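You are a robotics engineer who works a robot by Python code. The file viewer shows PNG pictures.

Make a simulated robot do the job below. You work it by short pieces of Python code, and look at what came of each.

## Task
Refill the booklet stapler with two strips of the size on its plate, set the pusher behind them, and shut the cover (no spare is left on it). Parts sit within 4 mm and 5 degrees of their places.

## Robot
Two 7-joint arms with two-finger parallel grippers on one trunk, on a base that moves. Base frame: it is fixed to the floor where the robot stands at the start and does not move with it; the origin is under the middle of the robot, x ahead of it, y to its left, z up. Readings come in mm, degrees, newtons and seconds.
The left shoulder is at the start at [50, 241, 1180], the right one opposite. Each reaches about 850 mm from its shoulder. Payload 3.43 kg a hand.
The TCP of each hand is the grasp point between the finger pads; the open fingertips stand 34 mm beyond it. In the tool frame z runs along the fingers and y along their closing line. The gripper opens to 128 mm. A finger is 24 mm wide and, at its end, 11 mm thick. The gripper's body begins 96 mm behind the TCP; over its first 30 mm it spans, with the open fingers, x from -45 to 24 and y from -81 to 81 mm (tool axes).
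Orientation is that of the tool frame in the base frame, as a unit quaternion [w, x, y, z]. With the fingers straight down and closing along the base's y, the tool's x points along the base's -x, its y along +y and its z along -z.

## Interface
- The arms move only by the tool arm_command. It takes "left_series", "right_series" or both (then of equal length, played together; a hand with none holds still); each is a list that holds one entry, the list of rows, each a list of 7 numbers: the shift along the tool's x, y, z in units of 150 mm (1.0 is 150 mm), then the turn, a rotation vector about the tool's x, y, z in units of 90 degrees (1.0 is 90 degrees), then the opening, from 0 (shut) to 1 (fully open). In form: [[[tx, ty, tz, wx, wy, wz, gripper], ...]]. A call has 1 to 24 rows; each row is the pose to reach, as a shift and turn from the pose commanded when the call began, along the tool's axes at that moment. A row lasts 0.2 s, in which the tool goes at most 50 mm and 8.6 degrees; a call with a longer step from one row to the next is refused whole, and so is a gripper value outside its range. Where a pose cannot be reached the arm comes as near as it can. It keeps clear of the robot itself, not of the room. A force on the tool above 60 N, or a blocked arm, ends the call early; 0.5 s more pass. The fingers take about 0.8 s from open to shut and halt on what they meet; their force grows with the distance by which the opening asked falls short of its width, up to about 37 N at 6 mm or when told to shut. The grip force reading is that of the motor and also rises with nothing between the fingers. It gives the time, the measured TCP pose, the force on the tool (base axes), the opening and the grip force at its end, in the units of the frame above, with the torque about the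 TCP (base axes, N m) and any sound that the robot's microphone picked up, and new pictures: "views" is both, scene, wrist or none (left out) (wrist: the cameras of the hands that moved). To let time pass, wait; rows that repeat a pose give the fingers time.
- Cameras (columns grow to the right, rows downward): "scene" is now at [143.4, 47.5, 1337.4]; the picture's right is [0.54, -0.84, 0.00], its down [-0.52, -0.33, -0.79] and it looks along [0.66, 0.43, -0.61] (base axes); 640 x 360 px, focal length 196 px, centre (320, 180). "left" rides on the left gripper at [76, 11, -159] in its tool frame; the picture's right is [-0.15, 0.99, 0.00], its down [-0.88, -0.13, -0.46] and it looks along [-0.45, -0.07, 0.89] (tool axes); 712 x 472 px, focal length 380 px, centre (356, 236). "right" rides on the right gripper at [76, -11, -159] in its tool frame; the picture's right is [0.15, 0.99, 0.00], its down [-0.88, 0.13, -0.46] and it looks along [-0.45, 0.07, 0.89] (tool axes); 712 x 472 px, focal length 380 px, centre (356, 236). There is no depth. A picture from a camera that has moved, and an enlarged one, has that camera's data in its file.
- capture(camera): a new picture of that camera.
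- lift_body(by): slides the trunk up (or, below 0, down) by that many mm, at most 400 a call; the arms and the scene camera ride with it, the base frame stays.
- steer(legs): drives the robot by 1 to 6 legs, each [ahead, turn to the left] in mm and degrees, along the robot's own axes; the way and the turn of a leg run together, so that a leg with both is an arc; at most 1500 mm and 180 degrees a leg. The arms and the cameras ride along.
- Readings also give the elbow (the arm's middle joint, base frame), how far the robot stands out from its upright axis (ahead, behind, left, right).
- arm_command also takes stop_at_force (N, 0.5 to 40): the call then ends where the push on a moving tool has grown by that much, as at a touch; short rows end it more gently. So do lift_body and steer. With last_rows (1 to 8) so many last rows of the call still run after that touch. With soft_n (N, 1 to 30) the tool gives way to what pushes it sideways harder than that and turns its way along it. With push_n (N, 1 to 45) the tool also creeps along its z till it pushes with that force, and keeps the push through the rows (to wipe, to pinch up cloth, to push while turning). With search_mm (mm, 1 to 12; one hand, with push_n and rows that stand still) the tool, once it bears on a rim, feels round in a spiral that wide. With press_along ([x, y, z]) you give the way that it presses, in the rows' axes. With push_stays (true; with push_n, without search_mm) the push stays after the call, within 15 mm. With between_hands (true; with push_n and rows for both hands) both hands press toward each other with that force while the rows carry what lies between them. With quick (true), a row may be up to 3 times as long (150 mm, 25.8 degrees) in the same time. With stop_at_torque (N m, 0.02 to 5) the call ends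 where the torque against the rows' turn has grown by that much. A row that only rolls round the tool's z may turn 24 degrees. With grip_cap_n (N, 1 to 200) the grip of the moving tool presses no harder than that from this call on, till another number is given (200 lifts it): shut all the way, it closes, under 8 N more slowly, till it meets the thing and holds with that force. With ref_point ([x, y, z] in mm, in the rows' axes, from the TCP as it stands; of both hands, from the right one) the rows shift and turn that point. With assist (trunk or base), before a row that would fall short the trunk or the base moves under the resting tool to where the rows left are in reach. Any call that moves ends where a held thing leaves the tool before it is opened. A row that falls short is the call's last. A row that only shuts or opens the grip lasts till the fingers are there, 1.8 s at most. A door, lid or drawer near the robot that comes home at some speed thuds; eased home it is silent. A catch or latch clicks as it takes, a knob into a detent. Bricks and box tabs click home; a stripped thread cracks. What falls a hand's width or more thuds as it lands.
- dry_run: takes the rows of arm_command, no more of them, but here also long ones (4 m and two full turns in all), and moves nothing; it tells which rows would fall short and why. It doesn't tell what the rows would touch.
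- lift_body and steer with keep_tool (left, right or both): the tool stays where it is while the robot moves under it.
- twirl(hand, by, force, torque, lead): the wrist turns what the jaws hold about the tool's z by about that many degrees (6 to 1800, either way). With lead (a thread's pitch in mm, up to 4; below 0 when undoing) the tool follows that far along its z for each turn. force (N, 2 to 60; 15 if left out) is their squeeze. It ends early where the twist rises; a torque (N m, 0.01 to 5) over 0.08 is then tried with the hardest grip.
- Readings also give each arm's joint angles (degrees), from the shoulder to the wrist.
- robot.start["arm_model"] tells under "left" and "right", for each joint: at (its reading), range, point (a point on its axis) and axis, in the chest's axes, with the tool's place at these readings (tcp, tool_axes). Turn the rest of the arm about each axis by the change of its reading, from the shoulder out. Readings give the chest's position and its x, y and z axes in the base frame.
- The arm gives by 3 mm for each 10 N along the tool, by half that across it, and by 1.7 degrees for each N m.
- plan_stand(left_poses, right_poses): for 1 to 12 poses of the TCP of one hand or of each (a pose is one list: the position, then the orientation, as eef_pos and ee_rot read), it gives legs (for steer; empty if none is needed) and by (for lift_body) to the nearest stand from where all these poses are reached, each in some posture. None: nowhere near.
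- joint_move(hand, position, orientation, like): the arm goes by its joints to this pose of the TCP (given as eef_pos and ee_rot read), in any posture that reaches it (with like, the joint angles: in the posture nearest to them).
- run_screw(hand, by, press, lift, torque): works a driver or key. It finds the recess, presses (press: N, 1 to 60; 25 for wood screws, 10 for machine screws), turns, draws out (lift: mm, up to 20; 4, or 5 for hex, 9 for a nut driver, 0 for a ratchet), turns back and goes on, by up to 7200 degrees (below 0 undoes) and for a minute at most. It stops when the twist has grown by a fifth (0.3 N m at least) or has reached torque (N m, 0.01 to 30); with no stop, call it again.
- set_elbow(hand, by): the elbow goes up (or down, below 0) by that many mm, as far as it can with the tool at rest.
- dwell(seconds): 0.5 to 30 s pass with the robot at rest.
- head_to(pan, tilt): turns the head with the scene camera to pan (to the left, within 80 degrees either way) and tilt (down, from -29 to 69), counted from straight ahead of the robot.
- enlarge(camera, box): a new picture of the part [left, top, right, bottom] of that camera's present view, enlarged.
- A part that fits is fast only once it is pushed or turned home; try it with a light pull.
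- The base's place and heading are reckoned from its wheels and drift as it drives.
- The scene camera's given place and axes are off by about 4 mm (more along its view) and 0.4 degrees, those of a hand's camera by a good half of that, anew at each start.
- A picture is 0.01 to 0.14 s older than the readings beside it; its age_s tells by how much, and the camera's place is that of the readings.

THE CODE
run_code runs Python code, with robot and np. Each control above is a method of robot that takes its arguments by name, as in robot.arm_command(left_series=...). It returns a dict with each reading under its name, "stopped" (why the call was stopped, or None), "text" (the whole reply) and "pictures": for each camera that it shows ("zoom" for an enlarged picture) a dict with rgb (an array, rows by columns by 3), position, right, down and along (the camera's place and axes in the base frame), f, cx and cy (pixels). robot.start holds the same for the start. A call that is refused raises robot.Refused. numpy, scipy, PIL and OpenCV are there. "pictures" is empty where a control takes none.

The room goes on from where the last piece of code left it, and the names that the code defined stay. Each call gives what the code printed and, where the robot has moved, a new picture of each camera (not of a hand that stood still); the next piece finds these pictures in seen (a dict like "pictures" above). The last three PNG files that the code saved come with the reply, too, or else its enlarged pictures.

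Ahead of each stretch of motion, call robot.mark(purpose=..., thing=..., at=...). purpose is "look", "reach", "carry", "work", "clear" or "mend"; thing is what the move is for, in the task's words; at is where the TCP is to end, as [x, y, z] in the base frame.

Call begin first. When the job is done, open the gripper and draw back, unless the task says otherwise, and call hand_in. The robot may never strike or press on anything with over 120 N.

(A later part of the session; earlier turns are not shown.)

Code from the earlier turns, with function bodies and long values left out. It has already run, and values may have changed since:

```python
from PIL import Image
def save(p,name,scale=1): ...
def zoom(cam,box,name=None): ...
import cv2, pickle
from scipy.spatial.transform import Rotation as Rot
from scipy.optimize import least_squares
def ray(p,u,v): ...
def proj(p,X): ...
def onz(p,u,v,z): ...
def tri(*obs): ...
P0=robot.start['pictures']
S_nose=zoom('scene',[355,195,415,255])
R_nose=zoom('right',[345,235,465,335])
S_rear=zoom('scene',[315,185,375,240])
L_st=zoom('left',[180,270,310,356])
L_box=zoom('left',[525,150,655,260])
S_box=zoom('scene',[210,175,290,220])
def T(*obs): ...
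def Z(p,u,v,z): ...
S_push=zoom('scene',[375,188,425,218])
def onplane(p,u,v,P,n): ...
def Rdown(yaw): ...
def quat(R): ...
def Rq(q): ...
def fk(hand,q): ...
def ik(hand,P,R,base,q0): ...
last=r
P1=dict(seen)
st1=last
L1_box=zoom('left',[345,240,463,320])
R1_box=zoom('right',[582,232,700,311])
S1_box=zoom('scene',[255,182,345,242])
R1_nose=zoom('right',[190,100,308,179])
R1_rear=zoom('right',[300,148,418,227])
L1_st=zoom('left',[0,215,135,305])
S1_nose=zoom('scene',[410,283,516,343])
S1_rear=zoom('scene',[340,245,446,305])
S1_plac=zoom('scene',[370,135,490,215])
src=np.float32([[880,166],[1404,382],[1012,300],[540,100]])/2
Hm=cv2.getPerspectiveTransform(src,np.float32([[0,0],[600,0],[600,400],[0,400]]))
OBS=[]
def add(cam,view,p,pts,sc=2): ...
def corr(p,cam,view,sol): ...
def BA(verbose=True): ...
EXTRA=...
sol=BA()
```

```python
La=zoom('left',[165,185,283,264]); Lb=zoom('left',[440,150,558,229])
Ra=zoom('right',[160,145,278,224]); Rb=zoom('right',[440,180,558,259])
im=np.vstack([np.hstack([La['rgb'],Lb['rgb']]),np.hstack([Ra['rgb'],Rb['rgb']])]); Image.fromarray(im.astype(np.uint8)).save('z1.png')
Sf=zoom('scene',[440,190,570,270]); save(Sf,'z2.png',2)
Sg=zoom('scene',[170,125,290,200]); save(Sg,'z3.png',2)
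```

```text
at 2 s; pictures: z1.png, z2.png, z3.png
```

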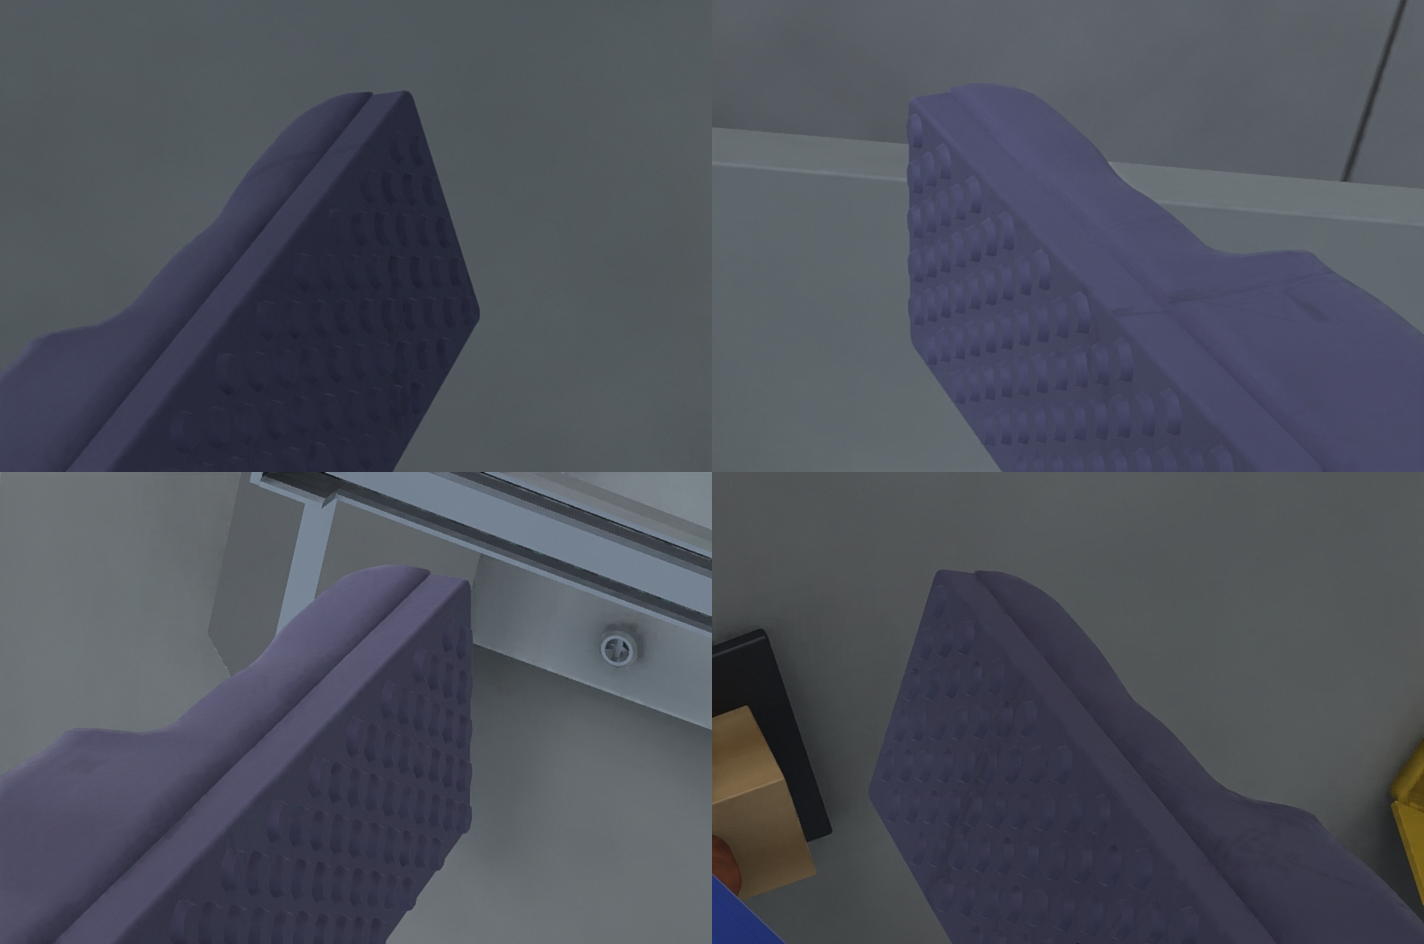

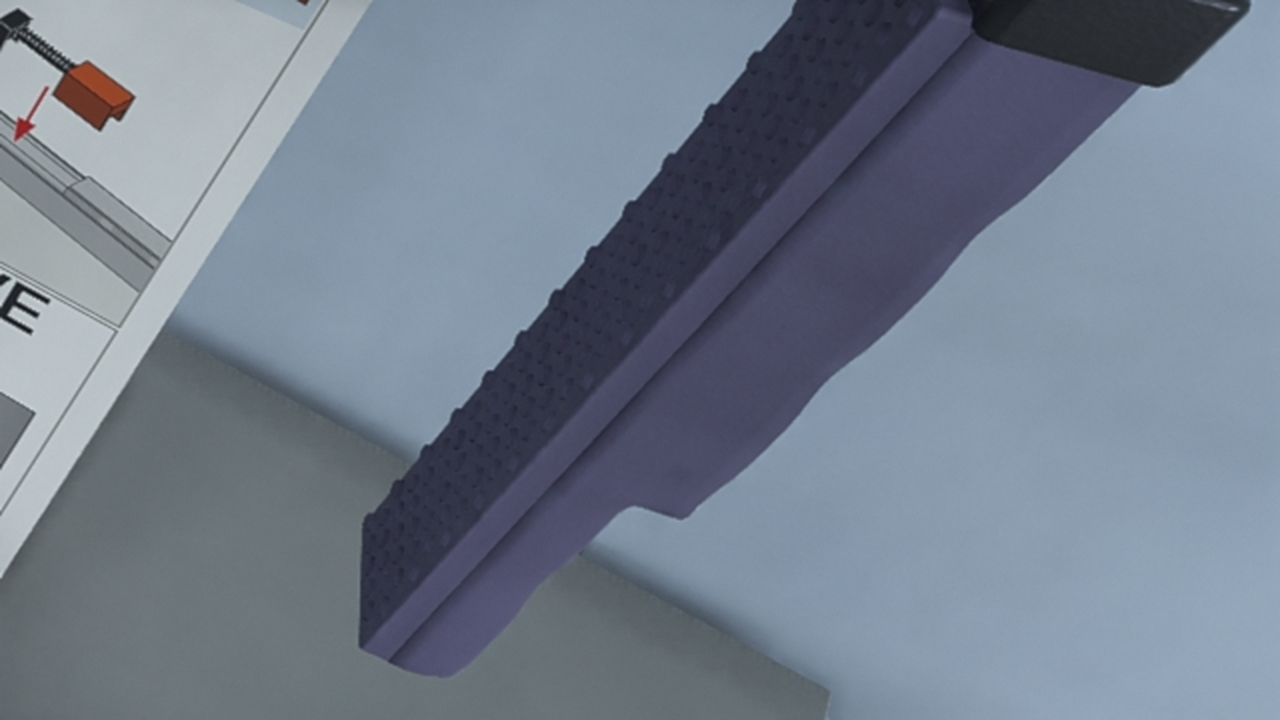

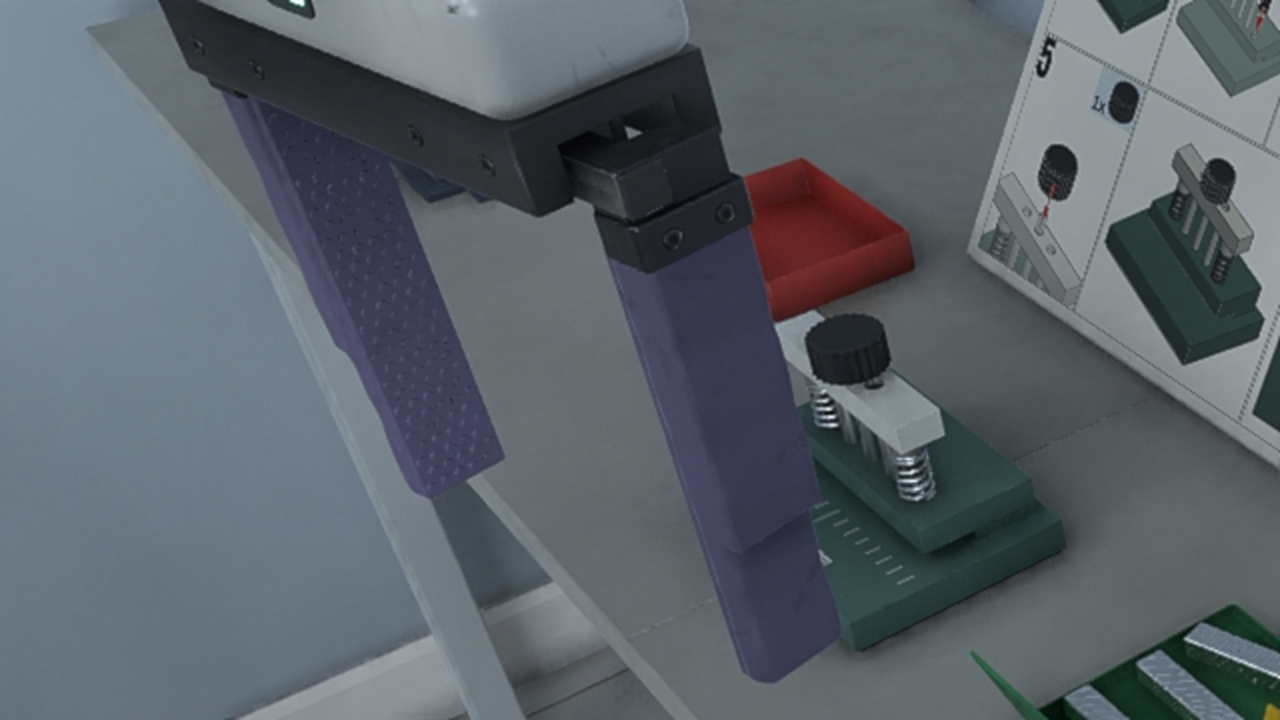

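```python
def pose(r,h): return np.array(r[h+'_eef_pos'],float),Rq(r[h+'_ee_rot'])
def tool_on_z(p,cam,view,u,v,r,zt):
    P,R=pose(r,cam); q=corr(p,cam,view,sol)
    X=onplane(q,u,v,P+R[:,2]*zt,R[:,2]); return R.T@(X-P)
for cam,p,uv in [('left',La,(411,88)),('left',La,(481,316)),('left',Lb,(907-712,98)),('left',Lb,(911-712,343)),('right',Ra,(470,580-472)),('right',Ra,(468,830-472)),('right',Rb,(938-712,568-472)),('right',Rb,(867-712,795-472))]:
    print(cam,tool_on_z(p,cam,'x',*uv,st1,34))
for cam in('left','right'):
    P,R=pose(st1,cam);p=P1[cam]; print(R.T@(p['position']-P),R.T@p['right'],R.T@p['down'],R.T@p['along'])
q=corr(Sg,'scene','S1',sol);P,R=pose(st1,'left'); print(2*proj(q,[P+R@[12,64,34],P+R@[-12,64,34]]))
q=corr(Sf,'scene','S1',sol);P,R=pose(st1,'right'); print(2*proj(q,[P+R@[12,-64,34],P+R@[-12,-64,34]]))
q=corr(P1['scene'],'scene','S1',sol); q0=corr(P0['scene'],'scene','S0',sol)
print('placard top R',tri((q,487,174),(q0,376,125)),'top L',tri((q,354,127),(q0,279,110)))
print('punch knob',tri((q,251,162),(q0,187,162)))
```

```text
left [ 10.45 -65.52  34.  ]
left [-13.09 -65.7   34.  ]
left [10.37 62.85 34.  ]
left [-12.95  63.01  34.  ]
right [ 11.56 -63.23  34.  ]
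right [-12.25 -63.27  34.  ]
right [11.95 65.64 34.  ]
right [-11.47  65.63  34.  ]
[  75.44   12.05 -159.9 ] [-0.15  0.99  0.  ] [-0.88 -0.13 -0.46] [-0.45 -0.07  0.89]
[  77.02  -11.75 -158.5 ] [0.15 0.99 0.  ] [-0.88  0.13 -0.46] [-0.45  0.07  0.89]
[[427.13 501.12]
 [505.61 458.44]]
[[360.48 647.96]
 [364.05 521.01]]
placard top R (array([ 888.66,  263.69, 1037.37]), array([1.49, 1.49])) top L (array([ 756.89,  649.16, 1059.52]), array([2.63, 2.63]))
punch knob (array([422.73, 888.99, 891.52]), array([0.96, 0.96]))
at 2 s; pictures: none, as the robot has not moved
```

```python
np.set_printoptions(precision=4)
for st,PP in((robot.start,P0),(st1,P1)):
  for cam in('left','right'):
    P,R=pose(st,cam);p=PP[cam]; print(cam,P,st[cam+'_ee_rot'],p['position'],R.T@(p['position']-P),R.T@p['right'],R.T@p['down'],R.T@p['along'])
for p in (L_st,L_box,P1['left'],L1_box,L1_st,La,R_nose,P1['right'],R1_box,Ra): print(p['position'],p['along'])
c=robot.capture(camera='left'); print(c.keys(),c['text'])
for st in (robot.start,st1):
  for h in('left','right'):
    p,R,_=fk(h,st[h+'_joint angles']); print(np.array(st['chest position'])+np.array(st['chest axes']).T@p, st[h+'_eef_pos'])
np.set_printoptions(precision=2)
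```

```text
left [ 341.5  451.4 1059.8] [0.0, 0.001, 1.0, 0.0] [ 264.8  464.3 1220. ] [  76.7256   12.7466 -160.2   ] [-0.143   0.9897 -0.0006] [-0.8809 -0.1275 -0.4558] [-0.4512 -0.0646  0.89  ]
right [ 372.4   17.6 1139.1] [0.0, 0.0, 1.0, 0.0] [ 294.4    4.4 1298.6] [  78.   -13.2 -159.5] [0.1459 0.9893 0.0016] [-0.8803  0.1306 -0.4562] [-0.4514  0.0652  0.8899]
left [ 305.1  594.2 1060.7] [0.0, -0.218, 0.976, 0.0] [ 231.7  573.  1220.6] [  75.4446   12.046  -159.9   ] [-0.1461  0.9893  0.0001] [-0.8802 -0.1301 -0.4565] [-0.4516 -0.0668  0.8897]
right [ 518.3  213.7 1139.2] [0.0, -0.218, 0.976, 0.0] [ 453.6  170.3 1297.7] [  77.0174  -11.7459 -158.5   ] [0.1484 0.9889 0.0005] [-0.88    0.1324 -0.4562] [-0.4512  0.0672  0.8899]
[ 264.8  464.3 1220. ] [ 0.4511 -0.0655 -0.89  ]
[ 264.8  464.3 1220. ] [ 0.4511 -0.0655 -0.89  ]
[ 231.7  573.  1220.6] [ 0.4371  0.1317 -0.8897]
[ 231.7  573.  1220.6] [ 0.4371  0.1317 -0.8897]
[ 231.7  573.  1220.6] [ 0.4371  0.1317 -0.8897]
[ 231.7  573.  1220.6] [ 0.4371  0.1317 -0.8897]
[ 294.4    4.4 1298.6] [ 0.4514  0.0652 -0.8899]
[ 453.6  170.3 1297.7] [ 0.3797  0.2528 -0.8899]
[ 453.6  170.3 1297.7] [ 0.3797  0.2528 -0.8899]
[ 453.6  170.3 1297.7] [ 0.3797  0.2528 -0.8899]
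dict_keys(['stopped', 'text', 'taken', 'pictures']) taken
[ 342.3875  452.3924 1061.6973] [341.5, 451.4, 1059.8]
[ 371.962    16.5881 1139.5989] [372.4, 17.6, 1139.1]
[ 306.0849  595.0454 1060.0529] [305.1, 594.2, 1060.7]
[ 518.9528  213.2537 1137.8028] [518.3, 213.7, 1139.2]
at 2 s; pictures: none, as the robot has not moved
```

```python
def nominal(h):
    sg=1 if h=='left' else -1; az=np.radians(8.38)*sg; ti=np.radians(27.14)
    rad=np.array([np.cos(az),np.sin(az),0]); right=np.array([-np.sin(az),np.cos(az),0])
    along=-np.sin(ti)*rad+[0,0,np.cos(ti)]; down=np.cross(along,right)
    return np.array([76.4,11.3*sg,-159.3]),np.array([right,down,along]).T
VP={}   # view -> prior tool pose
def regview(view,h,st,p):
    g,G=nominal(h); P,R=pose(st,h)
    Rc=Rot.from_matrix(np.array([p['right'],p['down'],p['along']]).T@G.T)
    Rm=Rot.concatenate([Rc,Rc,Rot.from_matrix(R)]).mean().as_matrix()
    VP[view]=(h,(P+p['position']-Rm@g)/2,Rm); return VP[view]
regview('L0','left',robot.start,P0['left']);regview('R0','right',robot.start,P0['right'])
regview('L1','left',st1,P1['left']);regview('R1','right',st1,P1['right'])
def toolpose(view,sol):
    h,P,R=VP[view]
    if view in sol['view']:
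        w=sol['view'][view]; P=P+w[:3]; R=Rot.from_rotvec(np.radians(w[3:])).as_matrix()@R
    return P,R
def corr(p,cam,view,sol):
    c=sol['cam'][cam]
    if cam=='scene':
        Rm=np.array([p['right'],p['down'],p['along']],float).T; t=np.array(p['position'],float)
        if view in SP: t,Rm=SP[view]
        t=t+Rm@c[:3]; Rm=Rm@Rot.from_rotvec(np.radians(c[3:])).as_matrix()
        if view in sol['view']:
            w=sol['view'][view]; t=t+w[:3]; Rm=Rot.from_rotvec(np.radians(w[3:])).as_matrix()@Rm
    else:
        t,Rm=nominal(cam); t=t+Rm@c[:3]; Rm=Rm@Rot.from_rotvec(np.radians(c[3:])).as_matrix()
        if view!='tool':
            P,R=toolpose(view,sol); t=P+R@t; Rm=R@Rm
    if view in('S0','L0','R0'):
        d=sol['drift']; Rd=Rot.from_euler('z',d[3],degrees=True).as_matrix(); t=Rd@t+d[:3]; Rm=Rd@Rm
    q=dict(p); q.update(position=t,right=Rm[:,0],down=Rm[:,1],along=Rm[:,2]); return q
SP={'S1':(np.array(P1['scene']['position']),np.array([P1['scene'][k] for k in('right','down','along')]).T)}
FING=[('left',La,(411,88),(12,-64.2)),('left',La,(481,316),(-12,-64.2)),('left',Lb,(195,98),(12,64.2)),('left',Lb,(199,343),(-12,64.2)),('right',Ra,(470,108),(12,-64.2)),('right',Ra,(468,358),(-12,-64.2)),('right',Rb,(226,96),(12,64.2)),('right',Rb,(155,323),(-12,64.2))]
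EXTRA.append(lambda s:np.concatenate([(proj(corr(p,c,'tool',s),[xy[0],xy[1],34])-uv)/2.5 for c,p,uv,xy in FING]))
def BA(verbose=True):
    cnt={n:len(set(o[2] for o in OBS if o[0]==n)) for n in set(o[0] for o in OBS)}
    obs=[o for o in OBS if cnt[o[0]]>1]
    names=sorted(set(o[0] for o in obs)); views=sorted(set(o[2] for o in obs)); cams=['scene','left','right']
    X0=[sol['X'][n] if n in sol['X'] else tri(*[(o[3],o[4],o[5]) for o in obs if o[0]==n])[0] for n in names]
    groups={}
    for o in obs: groups.setdefault(id(o[3]),[]).append(o)
    def unpack(x):
        s={'cam':{c:x[6*i:6*i+6] for i,c in enumerate(cams)},'drift':x[18:22]}
        s['view']={v:x[22+6*i:28+6*i] for i,v in enumerate(views)}
        k=22+6*len(views); s['X']={n:x[k+3*i:k+3*i+3] for i,n in enumerate(names)}; return s
    def f(x):
        s=unpack(x);r=[]
        for g in groups.values():
            q=corr(g[0][3],g[0][1],g[0][2],s)
            r.append(((proj(q,[s['X'][o[0]] for o in g])-[[o[4],o[5]] for o in g])/0.8).ravel())
        for c in cams:
            k=1 if c=='scene' else .6
            r.append(s['cam'][c]/(k*np.array([2.5,2.5,4,.3,.3,.3])))
        r.append(s['drift']/[4,4,.3,.5])
        for v in views: r.append(s['view'][v]/([.45,.45,.45,.07,.07,.07] if v[0]!='S' else [.7,.7,.7,.1,.1,.1]))
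        for e in EXTRA: r.append(np.atleast_1d(e(s)))
        return np.concatenate(r)
    x0=np.r_[np.concatenate([sol['cam'][c] for c in cams]),sol['drift'],np.concatenate([sol['view'].get(v,np.zeros(6)) for v in views]),np.ravel(X0)]
    so=least_squares(f,x0,x_scale='jac',max_nfev=15); s=unpack(so.x)
    oo=[o for g in groups.values() for o in g]; rr=so.fun[:2*len(oo)].reshape(-1,2)*.8
    C=np.linalg.inv(so.jac.T@so.jac); s['sd']=unpack(np.sqrt(np.diag(C)))
    if verbose:
        print('rms px',np.sqrt((rr**2).mean()),[(o[0],o[2],r_.round(1)) for o,r_ in zip(oo,rr) if np.linalg.norm(r_)>2])
        print(s['cam'],s['drift']); print(s['view'])
    return s
sol=BA()
X=sol['X']
def strip(k):
    X=sol['X']; c=np.mean([X[f'g{k}{n}'] for n in('NR','FR','NL','FL')],0); d=X[f'g{k}NL']+X[f'g{k}FL']-X[f'g{k}NR']-X[f'g{k}FR']
    w=X[f'g{k}FR']+X[f'g{k}FL']-X[f'g{k}NR']-X[f'g{k}NL']
    return c,np.degrees(np.arctan2(d[1],d[0])),np.linalg.norm(d)/2,np.linalg.norm(w)/2
for k in(1,2,3): print(strip(k))
for n in('noseN','noseF','postFF','postRN','pin'): print(n,X[n])
def yawof(R): return np.degrees(np.arctan2(R[1,0],R[0,0]))%360
for v in('L1','R1'): P,R=toolpose(v,sol); print(v,P,yawof(R),R[:,2])
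# ---- motion helpers
from scipy.interpolate import PchipInterpolator, CubicSpline
from scipy.spatial.transform import Slerp
CMD={'left':[toolpose('L1',sol)[0],Rdown(205.18),128.],'right':[toolpose('R1',sol)[0],Rdown(205.18),128.]}
def bez(ctrl,t):
    c=[np.array(x,float) for x in ctrl]
    while len(c)>1: c=[(1-t)*a+t*b for a,b in zip(c[:-1],c[1:])]
    return c[0]
def ease(n,a=.25):
    t=(np.arange(n)+.5)/n; v=np.minimum(1,np.minimum(t,1-t)/a+.12); return np.cumsum(v)/v.sum()
def path(h,ctrl,R1=None,g1=None,n=10,rspan=(0,1),gspan=(0,1),start=None):
    P0_,R0,g0=start or CMD[h]; R1=R0 if R1 is None else R1; g1=g0 if g1 is None else g1
    ts=np.linspace(0,1,200); pts=np.array([bez([P0_]+list(ctrl),t) for t in ts])
    L=np.r_[0,np.cumsum(np.linalg.norm(np.diff(pts,axis=0),axis=1)+1e-9)]; L/=L[-1]
    sl=Slerp([0,1],Rot.from_matrix([R0,R1])); out=[]
    for e in ease(n):
        P=np.array([np.interp(e,L,pts[:,i]) for i in range(3)])
        fr=np.clip((e-rspan[0])/(rspan[1]-rspan[0]),0,1); fg=np.clip((e-gspan[0])/(gspan[1]-gspan[0]),0,1)
        out.append([P,sl(fr).as_matrix(),g0+(g1-g0)*fg])
    return out
def rows(h,pa):
    P0_,R0,_=CMD[h]
    return [[[float(x) for x in np.r_[R0.T@(P-P0_)/150,Rot.from_matrix(R0.T@R).as_rotvec()/(np.pi/2),np.clip(g/128,0,1)]] for P,R,g in pa]]
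def steps(h,pa):
    q=[CMD[h]]+pa
    return max(np.linalg.norm(a[0]-b[0]) for a,b in zip(q[:-1],q[1:])),max(np.degrees(Rot.from_matrix(a[1].T@b[1]).magnitude()) for a,b in zip(q[:-1],q[1:]))
def dry(**k):
    print({h:steps(h,pa) for h,pa in k.items()}); print(robot.dry_run(**{h+'_series':rows(h,pa) for h,pa in k.items()})['text'])
LOG=[]
def go(left=None,right=None,**kw):
    global last
    k={h:pa for h,pa in(('left',left),('right',right)) if pa}
    r=robot.arm_command(**{h+'_series':rows(h,pa) for h,pa in k.items()},**kw); last=r
    for h,pa in k.items():
        CMD[h]=list(pa[-1]); P,R=pose(r,h); LOG.append((h,CMD[h],r))
        print(h,'cmd',CMD[h][0],'read',P,'d',P-CMD[h][0],'drot',np.degrees(Rot.from_matrix(R@CMD[h][1].T).as_rotvec()),'F',r[h+'_force'],'T',r[h+'_ft_torque'],'w',r[h+'_grip_width'],'gf',r[h+'_grip_force'],'elbow',r[h+'_elbow'],'q',r[h+'_joint angles'])
    print('stopped',r['stopped'],'chest',r['chest position'],'clock',r['clock'],{k_:v for k_,v in r.items() if k_ not in robot.start})
    return r
c1,y1,_,_=strip(1)
pl=path('left',[[420,680,1020],[c1[0],c1[1],960],[c1[0],c1[1],855]],Rdown(y1),21,n=19,rspan=(0,.88),gspan=(0,.7))
pr=path('right',[[620,40,1110],[730,-120,1000]],Rdown(111),30,n=19,gspan=(0,.8))
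dry(left=pl,right=pr)
for P,R,g in pl[-8:]: print(P,round(yawof(R),1),round(g))
```

```text
rms px 0.3589385038704514 []
{'scene': array([ 2.73,  2.35, -2.66,  0.18,  0.05, -0.18]), 'left': array([ 1.5 , -1.26,  0.15,  0.17, -0.04, -0.03]), 'right': array([-0.53, -0.01, -0.11,  0.  ,  0.  ,  0.2 ])} [ 0.3  -2.    0.09  0.21]
{'L0': array([ 0.09, -0.12,  0.29, -0.03,  0.01,  0.01]), 'L1': array([-0.11,  0.07, -0.37,  0.01,  0.02, -0.02]), 'R0': array([-0.06,  0.16, -0.06,  0.04,  0.  ,  0.01]), 'R1': array([ 0.06, -0.01,  0.19, -0.02, -0.  , -0.02]), 'S0': array([-0.07, -0.15, -0.05, -0.01,  0.01, -0.01]), 'S1': array([ 0.09, -0.1 , -0.04,  0.02, -0.03,  0.01])}
(array([464.42, 710.16, 789.61]), np.float64(101.98685987373902), np.float64(60.208704795184595), np.float64(12.312608891906626))
(array([499.2 , 714.23, 789.68]), np.float64(101.23897237976138), np.float64(60.17560057519757), np.float64(12.396809974415932))
(array([531.59, 723.02, 789.7 ]), np.float64(118.77809627577113), np.float64(59.96427649394742), np.float64(12.283312726938883))
noseN [626.14  77.84 861.13]
noseF [642.11  81.41 861.8 ]
postFF [603.71 257.42 858.78]
postRN [590.19 258.19 858.7 ]
pin [568.44 290.53 865.71]
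L1 [ 305.29  594.8  1060.64] 205.14902599675113 [-0.  0. -1.]
R1 [ 518.16  213.4  1138.99] 205.27062629237068 [ 0. -0. -1.]
{'left': (np.float64(20.296856129922713), np.float64(7.650163807415015)), 'right': (np.float64(27.48305027946147), np.float64(6.14414228814724))}
left hand would fall short: row 19 (row 19: joint 1, 2 at its end (1 is at the shoulder); short by 6.0 mm and 0.0 degrees; another posture of the arm reaches the last pose; with assist the robot looks for a place from which the rows are in reach)
[444.29 696.1  955.54] 127.4 27
[451.91 701.47 937.53] 119.8 21
[457.59 705.44 918.47] 112.1 21
[461.42 708.1  898.72] 104.5 21
[463.39 709.45 881.5 ] 102.0 21
[464.17 709.99 868.41] 102.0 21
[464.39 710.14 859.57] 102.0 21
[464.42 710.16 855.  ] 102.0 21
at 2 s; pictures: scene
```

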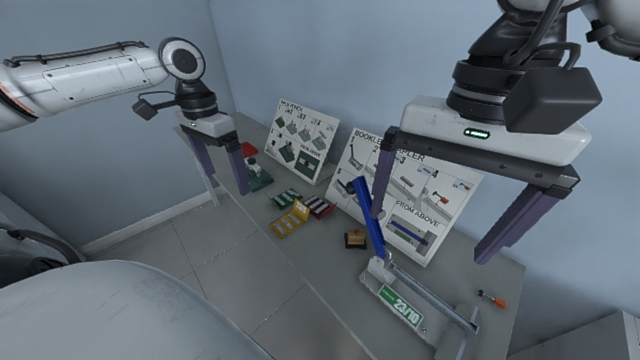

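```python
BASE=(188.9,40.7,25.18,1179.8)
Rb=Rot.from_euler('z',BASE[2],degrees=True).as_matrix(); tb=np.array([BASE[0],BASE[1],BASE[3]])
def segd(a,b,c,d):
    t=np.linspace(0,1,25)[:,None]; A=a+(b-a)*t; B=c+(d-c)*t
    return np.linalg.norm(A[:,None]-B[None],axis=2).min()
COV=(np.array([589,295,866.]),np.array([568,402,1065.]))
def sim(h,q,pa,show=3):
    out=[]
    for i,(P,R,g) in enumerate(pa):
        q,e,el=ik(h,P,R,BASE,np.array(q,float)); pts=[Rb@p+tb for p in fk(h,q)[2]]
        d=min(segd(pts[k],pts[k+1],*COV) for k in range(1,6)); out.append(d)
        if show and (i%show==0 or i==len(pa)-1): print('  ',P.round(0),q.round(0),round(e,1),el.round(0),round(d))
    return q,min(out)
qs=np.array(last['left_joint angles'])
print('check of model against dry run'); sim('left',qs,pl,6)
H1=np.array([c1[0],c1[1],965])
for like in([30,65,-15,80,65,-105,-95],[55,60,-45,80,75,-100,-95],[80,60,-70,80,85,-92,-95]):
    q1,e,el=ik('left',H1,Rdown(y1),BASE,np.array(like,float)); print('like',q1.round(0),e,el)
    print([ (Rb@fk('left',qs+(q1-qs)*t)[0]+tb).round(0) for t in np.linspace(0,1,6)])
    s0=[H1,Rdown(y1),20]
    p1=path('left',[[c1[0],c1[1],820]],n=6,start=s0)
    p2=path('left',[[c1[0],c1[1],1010],[330,480,960],[380,230,960],[630,112,1000],[630,112,890]],n=24,start=p1[-1])
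    p3=path('left',[[618,170,890]],n=3,start=p2[-1])
    print(sim('left',q1,p1+p2+p3,4))
```

```text
check of model against dry run
   [ 309.  597. 1059.] [  7. 103.   6. 110. 107. -97.  19.] 0.0 [  14.  558. 1254.] 369
   [ 384.  653. 1023.] [-30. 118.  23.  91. 114. -80. -28.] 0.0 [ 100.  564. 1301.] 341
   [452. 701. 938.] [-61. 128.  36.  68. 119. -71. -84.] 0.0 [ 196.  572. 1264.] 326
   [464. 710. 855.] [ -66.  147.    3.   61.  160.  -51. -120.] 5.2 [ 283.  537. 1268.] 314
like [  63.   46.  -29.   62.   52. -113. -106.] 0.0029602307323145804 [ 223.74  564.46 1094.92]
[array([ 306.,  595., 1061.]), array([ 313.,  657., 1046.]), array([ 330.,  699., 1016.]), array([362., 720., 984.]), array([410., 722., 963.]), array([464., 710., 965.])]
   [464. 710. 952.] [  61.   46.  -29.   62.   52. -112. -106.] 0.0 [ 221.  563. 1089.] 332
   [464. 710. 833.] [  50.   44.  -30.   57.   51.  -97. -108.] 0.0 [ 212.  549. 1046.] 319
   [461. 704. 864.] [  51.   46.  -29.   62.   52. -102. -105.] 0.0 [ 205.  554. 1053.] 318
   [424. 598. 947.] [  44.   56.  -26.   98.   67. -115.  -80.] 0.0 [ 150.  568. 1063.] 251
   [416. 437. 966.] [  54.   54.  -42.  123.   81. -115.  -45.] 0.0 [ 176.  570. 1078.] 177
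   [464. 282. 967.] [  67.   28.  -61.  121.   81. -115.  -17.] 0.0 [ 313.  511. 1079.] 179
   [565. 157. 953.] [  73.    1.  -70.   92.   72. -110.  -18.] 0.0 [ 407.  394. 1093.] 137
   [629. 112. 898.] [  72.  -12.  -75.   68.   66. -100.  -28.] 0.0 [ 425.  329. 1092.] 150
   [618. 170. 890.] [  70.   -1.  -75.   77.   67. -100.  -29.] 0.0 [ 408.  381. 1081.] 118
(array([  70.39,   -1.41,  -74.68,   77.19,   67.02, -100.14,  -29.32]), np.float64(118.15344924183823))
like [  70.   53.  -49.   62.   67. -106. -102.] 0.0018254372846499903 [ 205.74  576.9  1125.28]
[array([ 306.,  595., 1061.]), array([ 312.,  648., 1038.]), array([ 331.,  683., 1004.]), array([366., 701., 972.]), array([414., 708., 956.]), array([464., 710., 965.])]
   [464. 710. 952.] [  69.   53.  -49.   62.   67. -105. -102.] 0.0 [ 204.  576. 1120.] 332
   [464. 710. 833.] [  57.   50.  -50.   57.   66.  -90. -103.] 0.0 [ 201.  565. 1078.] 323
   [461. 704. 864.] [  59.   53.  -49.   62.   67.  -94. -101.] 0.0 [ 192.  571. 1087.] 320
   [424. 598. 947.] [  56.   64.  -45.   98.   77. -105.  -77.] 0.0 [ 133.  583. 1109.] 251
   [416. 437. 966.] [  57.   56.  -46.  123.   83. -112.  -44.] 0.0 [ 173.  575. 1091.] 177
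   [464. 282. 967.] [  67.   28.  -61.  121.   81. -115.  -17.] 0.0 [ 313.  511. 1079.] 179
   [565. 157. 953.] [  73.    1.  -70.   92.   72. -110.  -18.] 0.0 [ 407.  394. 1093.] 137
   [629. 112. 898.] [  72.  -12.  -75.   68.   66. -100.  -28.] 0.0 [ 425.  329. 1092.] 150
   [618. 170. 890.] [  70.   -1.  -75.   77.   67. -100.  -29.] 0.0 [ 408.  381. 1081.] 118
(array([  70.39,   -1.41,  -74.68,   77.19,   67.02, -100.14,  -29.32]), np.float64(118.1534496141103))
like [ 83.  57. -73.  62.  81. -98. -99.] 0.0012626598860728104 [ 194.2   583.99 1162.63]
[array([ 306.,  595., 1061.]), array([ 312.,  639., 1030.]), array([334., 665., 990.]), array([374., 679., 957.]), array([421., 690., 945.]), array([464., 710., 965.])]
   [464. 710. 952.] [ 81.  57. -73.  62.  81. -96. -99.] 0.0 [ 193.  584. 1158.] 332
   [464. 710. 833.] [  69.   54.  -75.   57.   81.  -82. -101.] 0.0 [ 199.  576. 1115.] 324
   [461. 704. 864.] [ 72.  57. -75.  62.  81. -86. -98.] 0.0 [ 188.  581. 1127.] 320
   [424. 598. 947.] [ 76.  69. -72.  98.  86. -96. -76.] 0.0 [ 125.  590. 1155.] 251
   [416. 437. 966.] [  78.   63.  -71.  123.   90. -100.  -43.] 0.0 [ 160.  588. 1152.] 177
   [464. 282. 967.] [  81.   33.  -76.  121.   88. -102.  -16.] 0.0 [ 309.  532. 1142.] 179
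   [565. 157. 953.] [ 83.   3. -81.  92.  83. -99. -15.] 0.0 [ 411.  411. 1144.] 148
   [629. 112. 898.] [ 80. -10. -85.  68.  78. -92. -25.] 0.0 [ 432.  339. 1128.] 150
   [618. 170. 890.] [ 79.   0. -86.  77.  78. -92. -27.] 0.0 [ 415.  392. 1121.] 120
(array([ 78.85,   0.06, -85.66,  77.18,  78.16, -91.68, -26.66]), np.float64(119.60905019838994))
at 2 s; pictures: none, as the robot has not moved
```

```python
q1,e,el=ik('left',H1,Rdown(y1),BASE,np.array([95,58,-90,62,92,-90,-98.])); print(q1,el)
print([ (Rb@fk('left',qs+(q1-qs)*t)[0]+tb).round(0) for t in np.linspace(0,1,6)])
robot.mark(purpose='reach',thing='first strip of 23/10 staples',at=[float(c1[0]),float(c1[1]),820.])
r=robot.joint_move(hand='left',position=H1.tolist(),orientation=[float(x) for x in quat(Rdown(y1))],like=q1.tolist()); last=r; print(r['text'])
CMD['left']=[H1.copy(),Rdown(y1),128.]
pl=path('left',[[c1[0],c1[1],852]],None,21,n=17,gspan=(0,.5))
pr=path('right',[[620,40,1110],[730,-120,1000]],Rdown(111),30,n=17,gspan=(0,.8))
dry(left=pl,right=pr)
```

```text
[ 93.56  57.35 -91.85  61.71  91.14 -91.92 -98.84] [ 191.29  584.87 1190.6 ]
[array([ 306.,  595., 1061.]), array([ 312.,  631., 1022.]), array([340., 649., 977.]), array([383., 659., 944.]), array([429., 674., 935.]), array([464., 710., 965.])]
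clock: 5.4
left_eef_pos: [464.2, 711.1, 964.8]
left_ee_rot: [-0.001, 0.627, 0.779, 0.0]
left_force: [0.5, 0.4, 0.4]
left_ft_torque: [0.04, 0.0, -0.02]
left_grip_width: 128.1
left_grip_force: 0.1
left_joint angles: [90.7, 57.3, -86.7, 61.6, 88.3, -93.6, -98.7]
left_elbow: [192.0, 586.0, 1180.7]
right_eef_pos: [519.1, 212.3, 1139.1]
right_ee_rot: [0.0, -0.218, 0.976, 0.0]
right_force: [-0.2, 0.7, 0.5]
right_ft_torque: [-0.02, 0.02, 0.01]
right_grip_width: 127.9
right_grip_force: 0.0
right_joint angles: [112.1, 9.5, -79.3, 91.0, -67.3, 103.1, -93.8]
right_elbow: [609.8, -61.4, 1300.2]
trunk travel left (down, up): [-351.0, 50.0]
robot x, y, heading: [186.6, 37.9, 25.3]
stands out: [616.0, 280.0, 586.0, 330.0]
chest position: [189.4, 40.8, 1178.5]
chest axes: [[0.905, 0.4254, -0.0001], [-0.4254, 0.905, 0.0], [0.0, 0.0001, 1.0]]
head pan, tilt: [32.9, 37.9]
{'left': (np.float64(8.233327618721205), np.float64(4.718818639503343e-15)), 'right': (np.float64(30.69423359245477), np.float64(6.862077833019039))}
every row is in reach
at 5 s; pictures: scene, left
```

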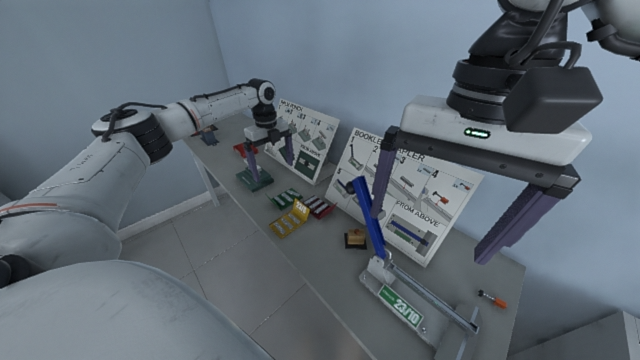

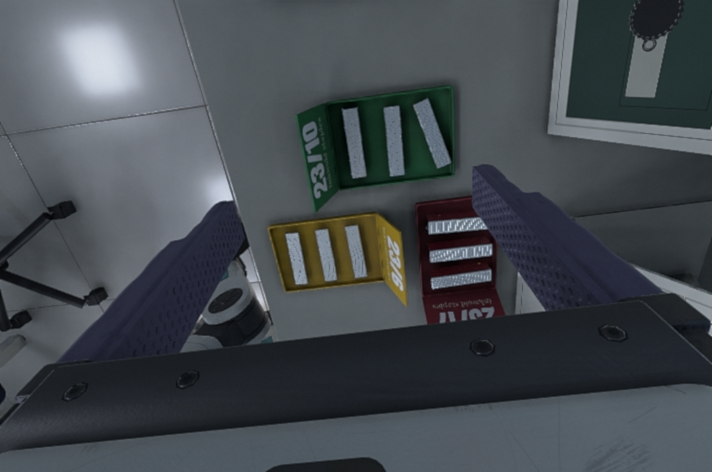

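```python
st2=last
L2_box=zoom('left',[330,92,462,180]); regview('L2','left',st2,L2_box)
def overlay(p,cam,view,pts,name,sc=2,lines=()):
    im=cv2.resize(p['rgb'].astype(np.uint8),None,fx=sc,fy=sc,interpolation=cv2.INTER_LANCZOS4); q=corr(p,cam,view,sol)
    for a_,b_,col in lines:
        A,B=[tuple(int(round((x*sc-.5)*16)) for x in proj(q,e)) for e in(a_,b_)]; cv2.line(im,A,B,col,1,cv2.LINE_AA,4)
    for X_ in pts:
        u,v=proj(q,X_)*sc; cv2.circle(im,(int((u-.5)*16),int((v-.5)*16)),16*2,(255,0,0),1,cv2.LINE_AA,4)
    Image.fromarray(im).save(name)
gn=[f'g{k}{n}' for k in(1,2,3) for n in('NL','FL','NR','FR')]
print({n:(2*proj(corr(L2_box,'left','L2',sol),sol['X'][n])).round(0) for n in gn})
save(L2_box,'z1.png',2)
```

```text
{'g1NL': array([140., 201.]), 'g1FL': array([297., 175.]), 'g1NR': array([252., 928.]), 'g1FR': array([394., 908.]), 'g2NL': array([590., 177.]), 'g2FL': array([749., 153.]), 'g2NR': array([658., 909.]), 'g2FR': array([802., 890.]), 'g3NL': array([907., 148.]), 'g3FL': array([1056.,   76.]), 'g3NR': array([1163.,  823.]), 'g3FR': array([1301.,  764.])}
at 5 s; pictures: z1.png
```

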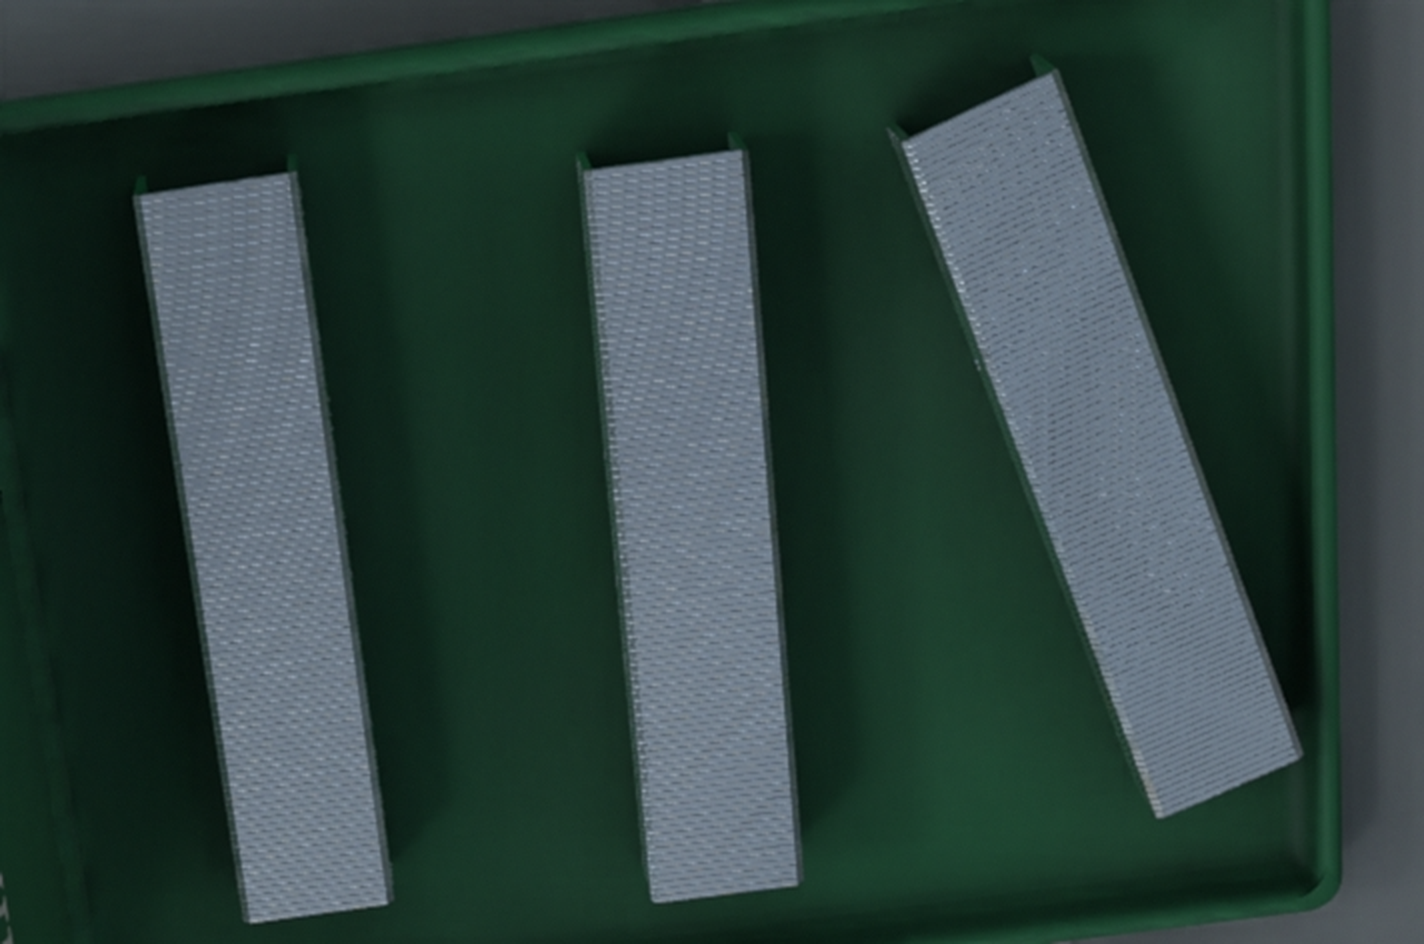

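```python
add('left','L2',L2_box,{'g1NL':(137,196),'g1FL':(295,171),'g1NR':(247,923),'g1FR':(390,903),'g2NL':(586,171),'g2FL':(745,149),'g2NR':(653,903),'g2FR':(799,884),'g3NL':(902,142),'g3FL':(1054,71),'g3NR':(1159,818),'g3FR':(1299,757)})
sol=BA()
for k in(1,2): print(strip(k))
c1,y1,_,_=strip(1)
pl=path('left',[[c1[0],c1[1],845]],Rdown(y1),21,n=17,gspan=(0,.5))
r=go(pl,pr); st3=r
```

```text
rms px 0.35608350893294527 []
{'scene': array([ 2.67,  2.37, -2.75,  0.17,  0.05, -0.18]), 'left': array([ 1.35, -1.19,  0.12,  0.18,  0.01, -0.04]), 'right': array([-0.54,  0.02, -0.09,  0.01,  0.  ,  0.2 ])} [ 0.19 -2.03  0.05  0.2 ]
{'L0': array([ 0.11, -0.1 ,  0.18, -0.03,  0.02,  0.01]), 'L1': array([-0.2 ,  0.09, -0.36,  0.01,  0.02, -0.02]), 'L2': array([ 0.11, -0.04,  0.13, -0.01, -0.01,  0.02]), 'R0': array([-0.07,  0.15, -0.06,  0.03,  0.  ,  0.01]), 'R1': array([ 0.04,  0.  ,  0.16, -0.02, -0.  , -0.01]), 'S0': array([-0.09, -0.18, -0.03, -0.01,  0.01, -0.  ]), 'S1': array([ 0.09, -0.06, -0.07,  0.02, -0.03,  0.01])}
(array([464.34, 710.43, 789.29]), np.float64(101.92121143016882), np.float64(60.239843060220934), np.float64(12.38327996457364))
(array([499.14, 714.55, 789.31]), np.float64(101.26110485675062), np.float64(60.1740071279565), np.float64(12.443211432673312))
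left cmd [464.34 710.43 845.  ] read [465.2 710.5 845.2] d [0.86 0.07 0.2 ] drot [-0.18  0.14  0.26] F [-0.8, 0.3, 0.2] T [0.0, 0.01, -0.04] w 21.0 gf 0.1 elbow [203.2, 581.3, 1139.7] q [77.9, 54.5, -88.9, 56.9, 88.9, -79.0, -100.6]
right cmd [ 730. -120. 1000.] read [ 730.9 -120.5  999.3] d [ 0.9 -0.5 -0.7] drot [0.22 0.12 0.03] F [0.8, -0.8, 0.5] T [0.02, -0.01, -0.02] w 29.9 gf 0.0 elbow [562.3, -371.1, 1206.5] q [103.8, 71.4, -96.4, 105.5, -83.8, 95.3, -51.6]
stopped None chest [189.4, 40.8, 1178.8] clock 9.3 {"left joints allow a turn about the tool's z of": [70.0, -270.0], "right joints allow a turn about the tool's z of": [220.0, -120.0]}
at 9 s; pictures: scene, right, left
```

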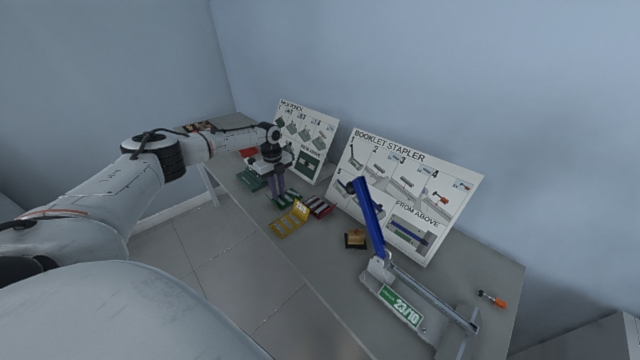

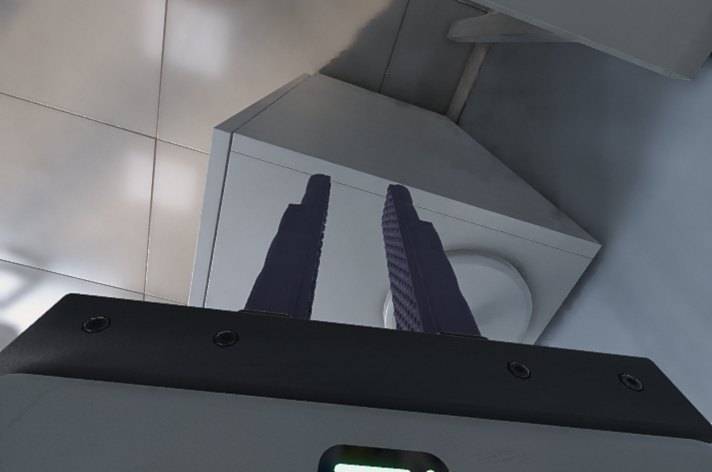

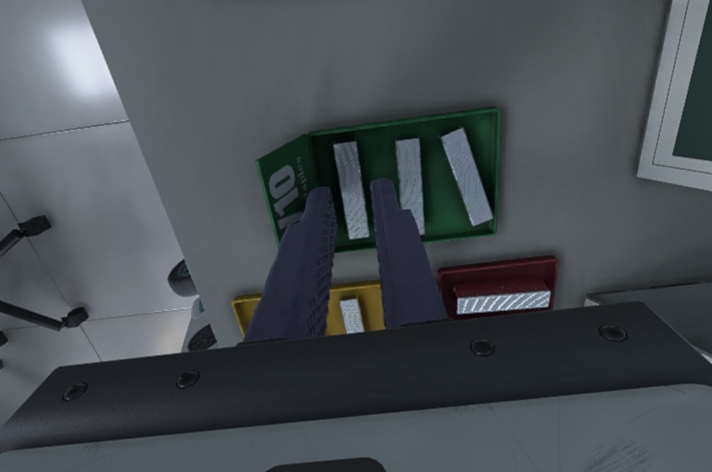

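```python
L3_box=zoom('left',[310,120,500,246]); regview('L3','left',st3,L3_box)
print({n:(2*proj(corr(L3_box,'left','L3',sol),sol['X'][n])).round(0) for n in gn})
print(2*proj(corr(L3_box,'left','tool',sol),[[12,-10.7,34],[12,10.7,34],[-12,-10.7,34]]))
save(L3_box,'z1.png',2)
S3=zoom('scene',[240,165,346,225]); save(S3,'z2.png',2); print(S3['position'],S3['along'],P1['scene']['position'],P1['scene']['along'])
Sp=zoom('scene',[385,140,491,200]); save(Sp,'z3.png',2)
```

```text
{'g1NL': array([178., 165.]), 'g1FL': array([342., 139.]), 'g1NR': array([297., 871.]), 'g1FR': array([441., 853.]), 'g2NL': array([649., 140.]), 'g2FL': array([817., 117.]), 'g2NR': array([707., 853.]), 'g2FR': array([855., 836.]), 'g3NL': array([983., 111.]), 'g3FL': array([1144.,   38.]), 'g3NR': array([1221.,  773.]), 'g3FR': array([1367.,  716.])}
[[151.7  492.19]
 [450.13 450.38]
 [207.93 793.78]]
[ 298.2  144.5 1337.3] [ 0.42  0.67 -0.61] [ 297.7  144.4 1337.4] [ 0.42  0.67 -0.61]
at 9 s; pictures: z1.png, z2.png, z3.png
```

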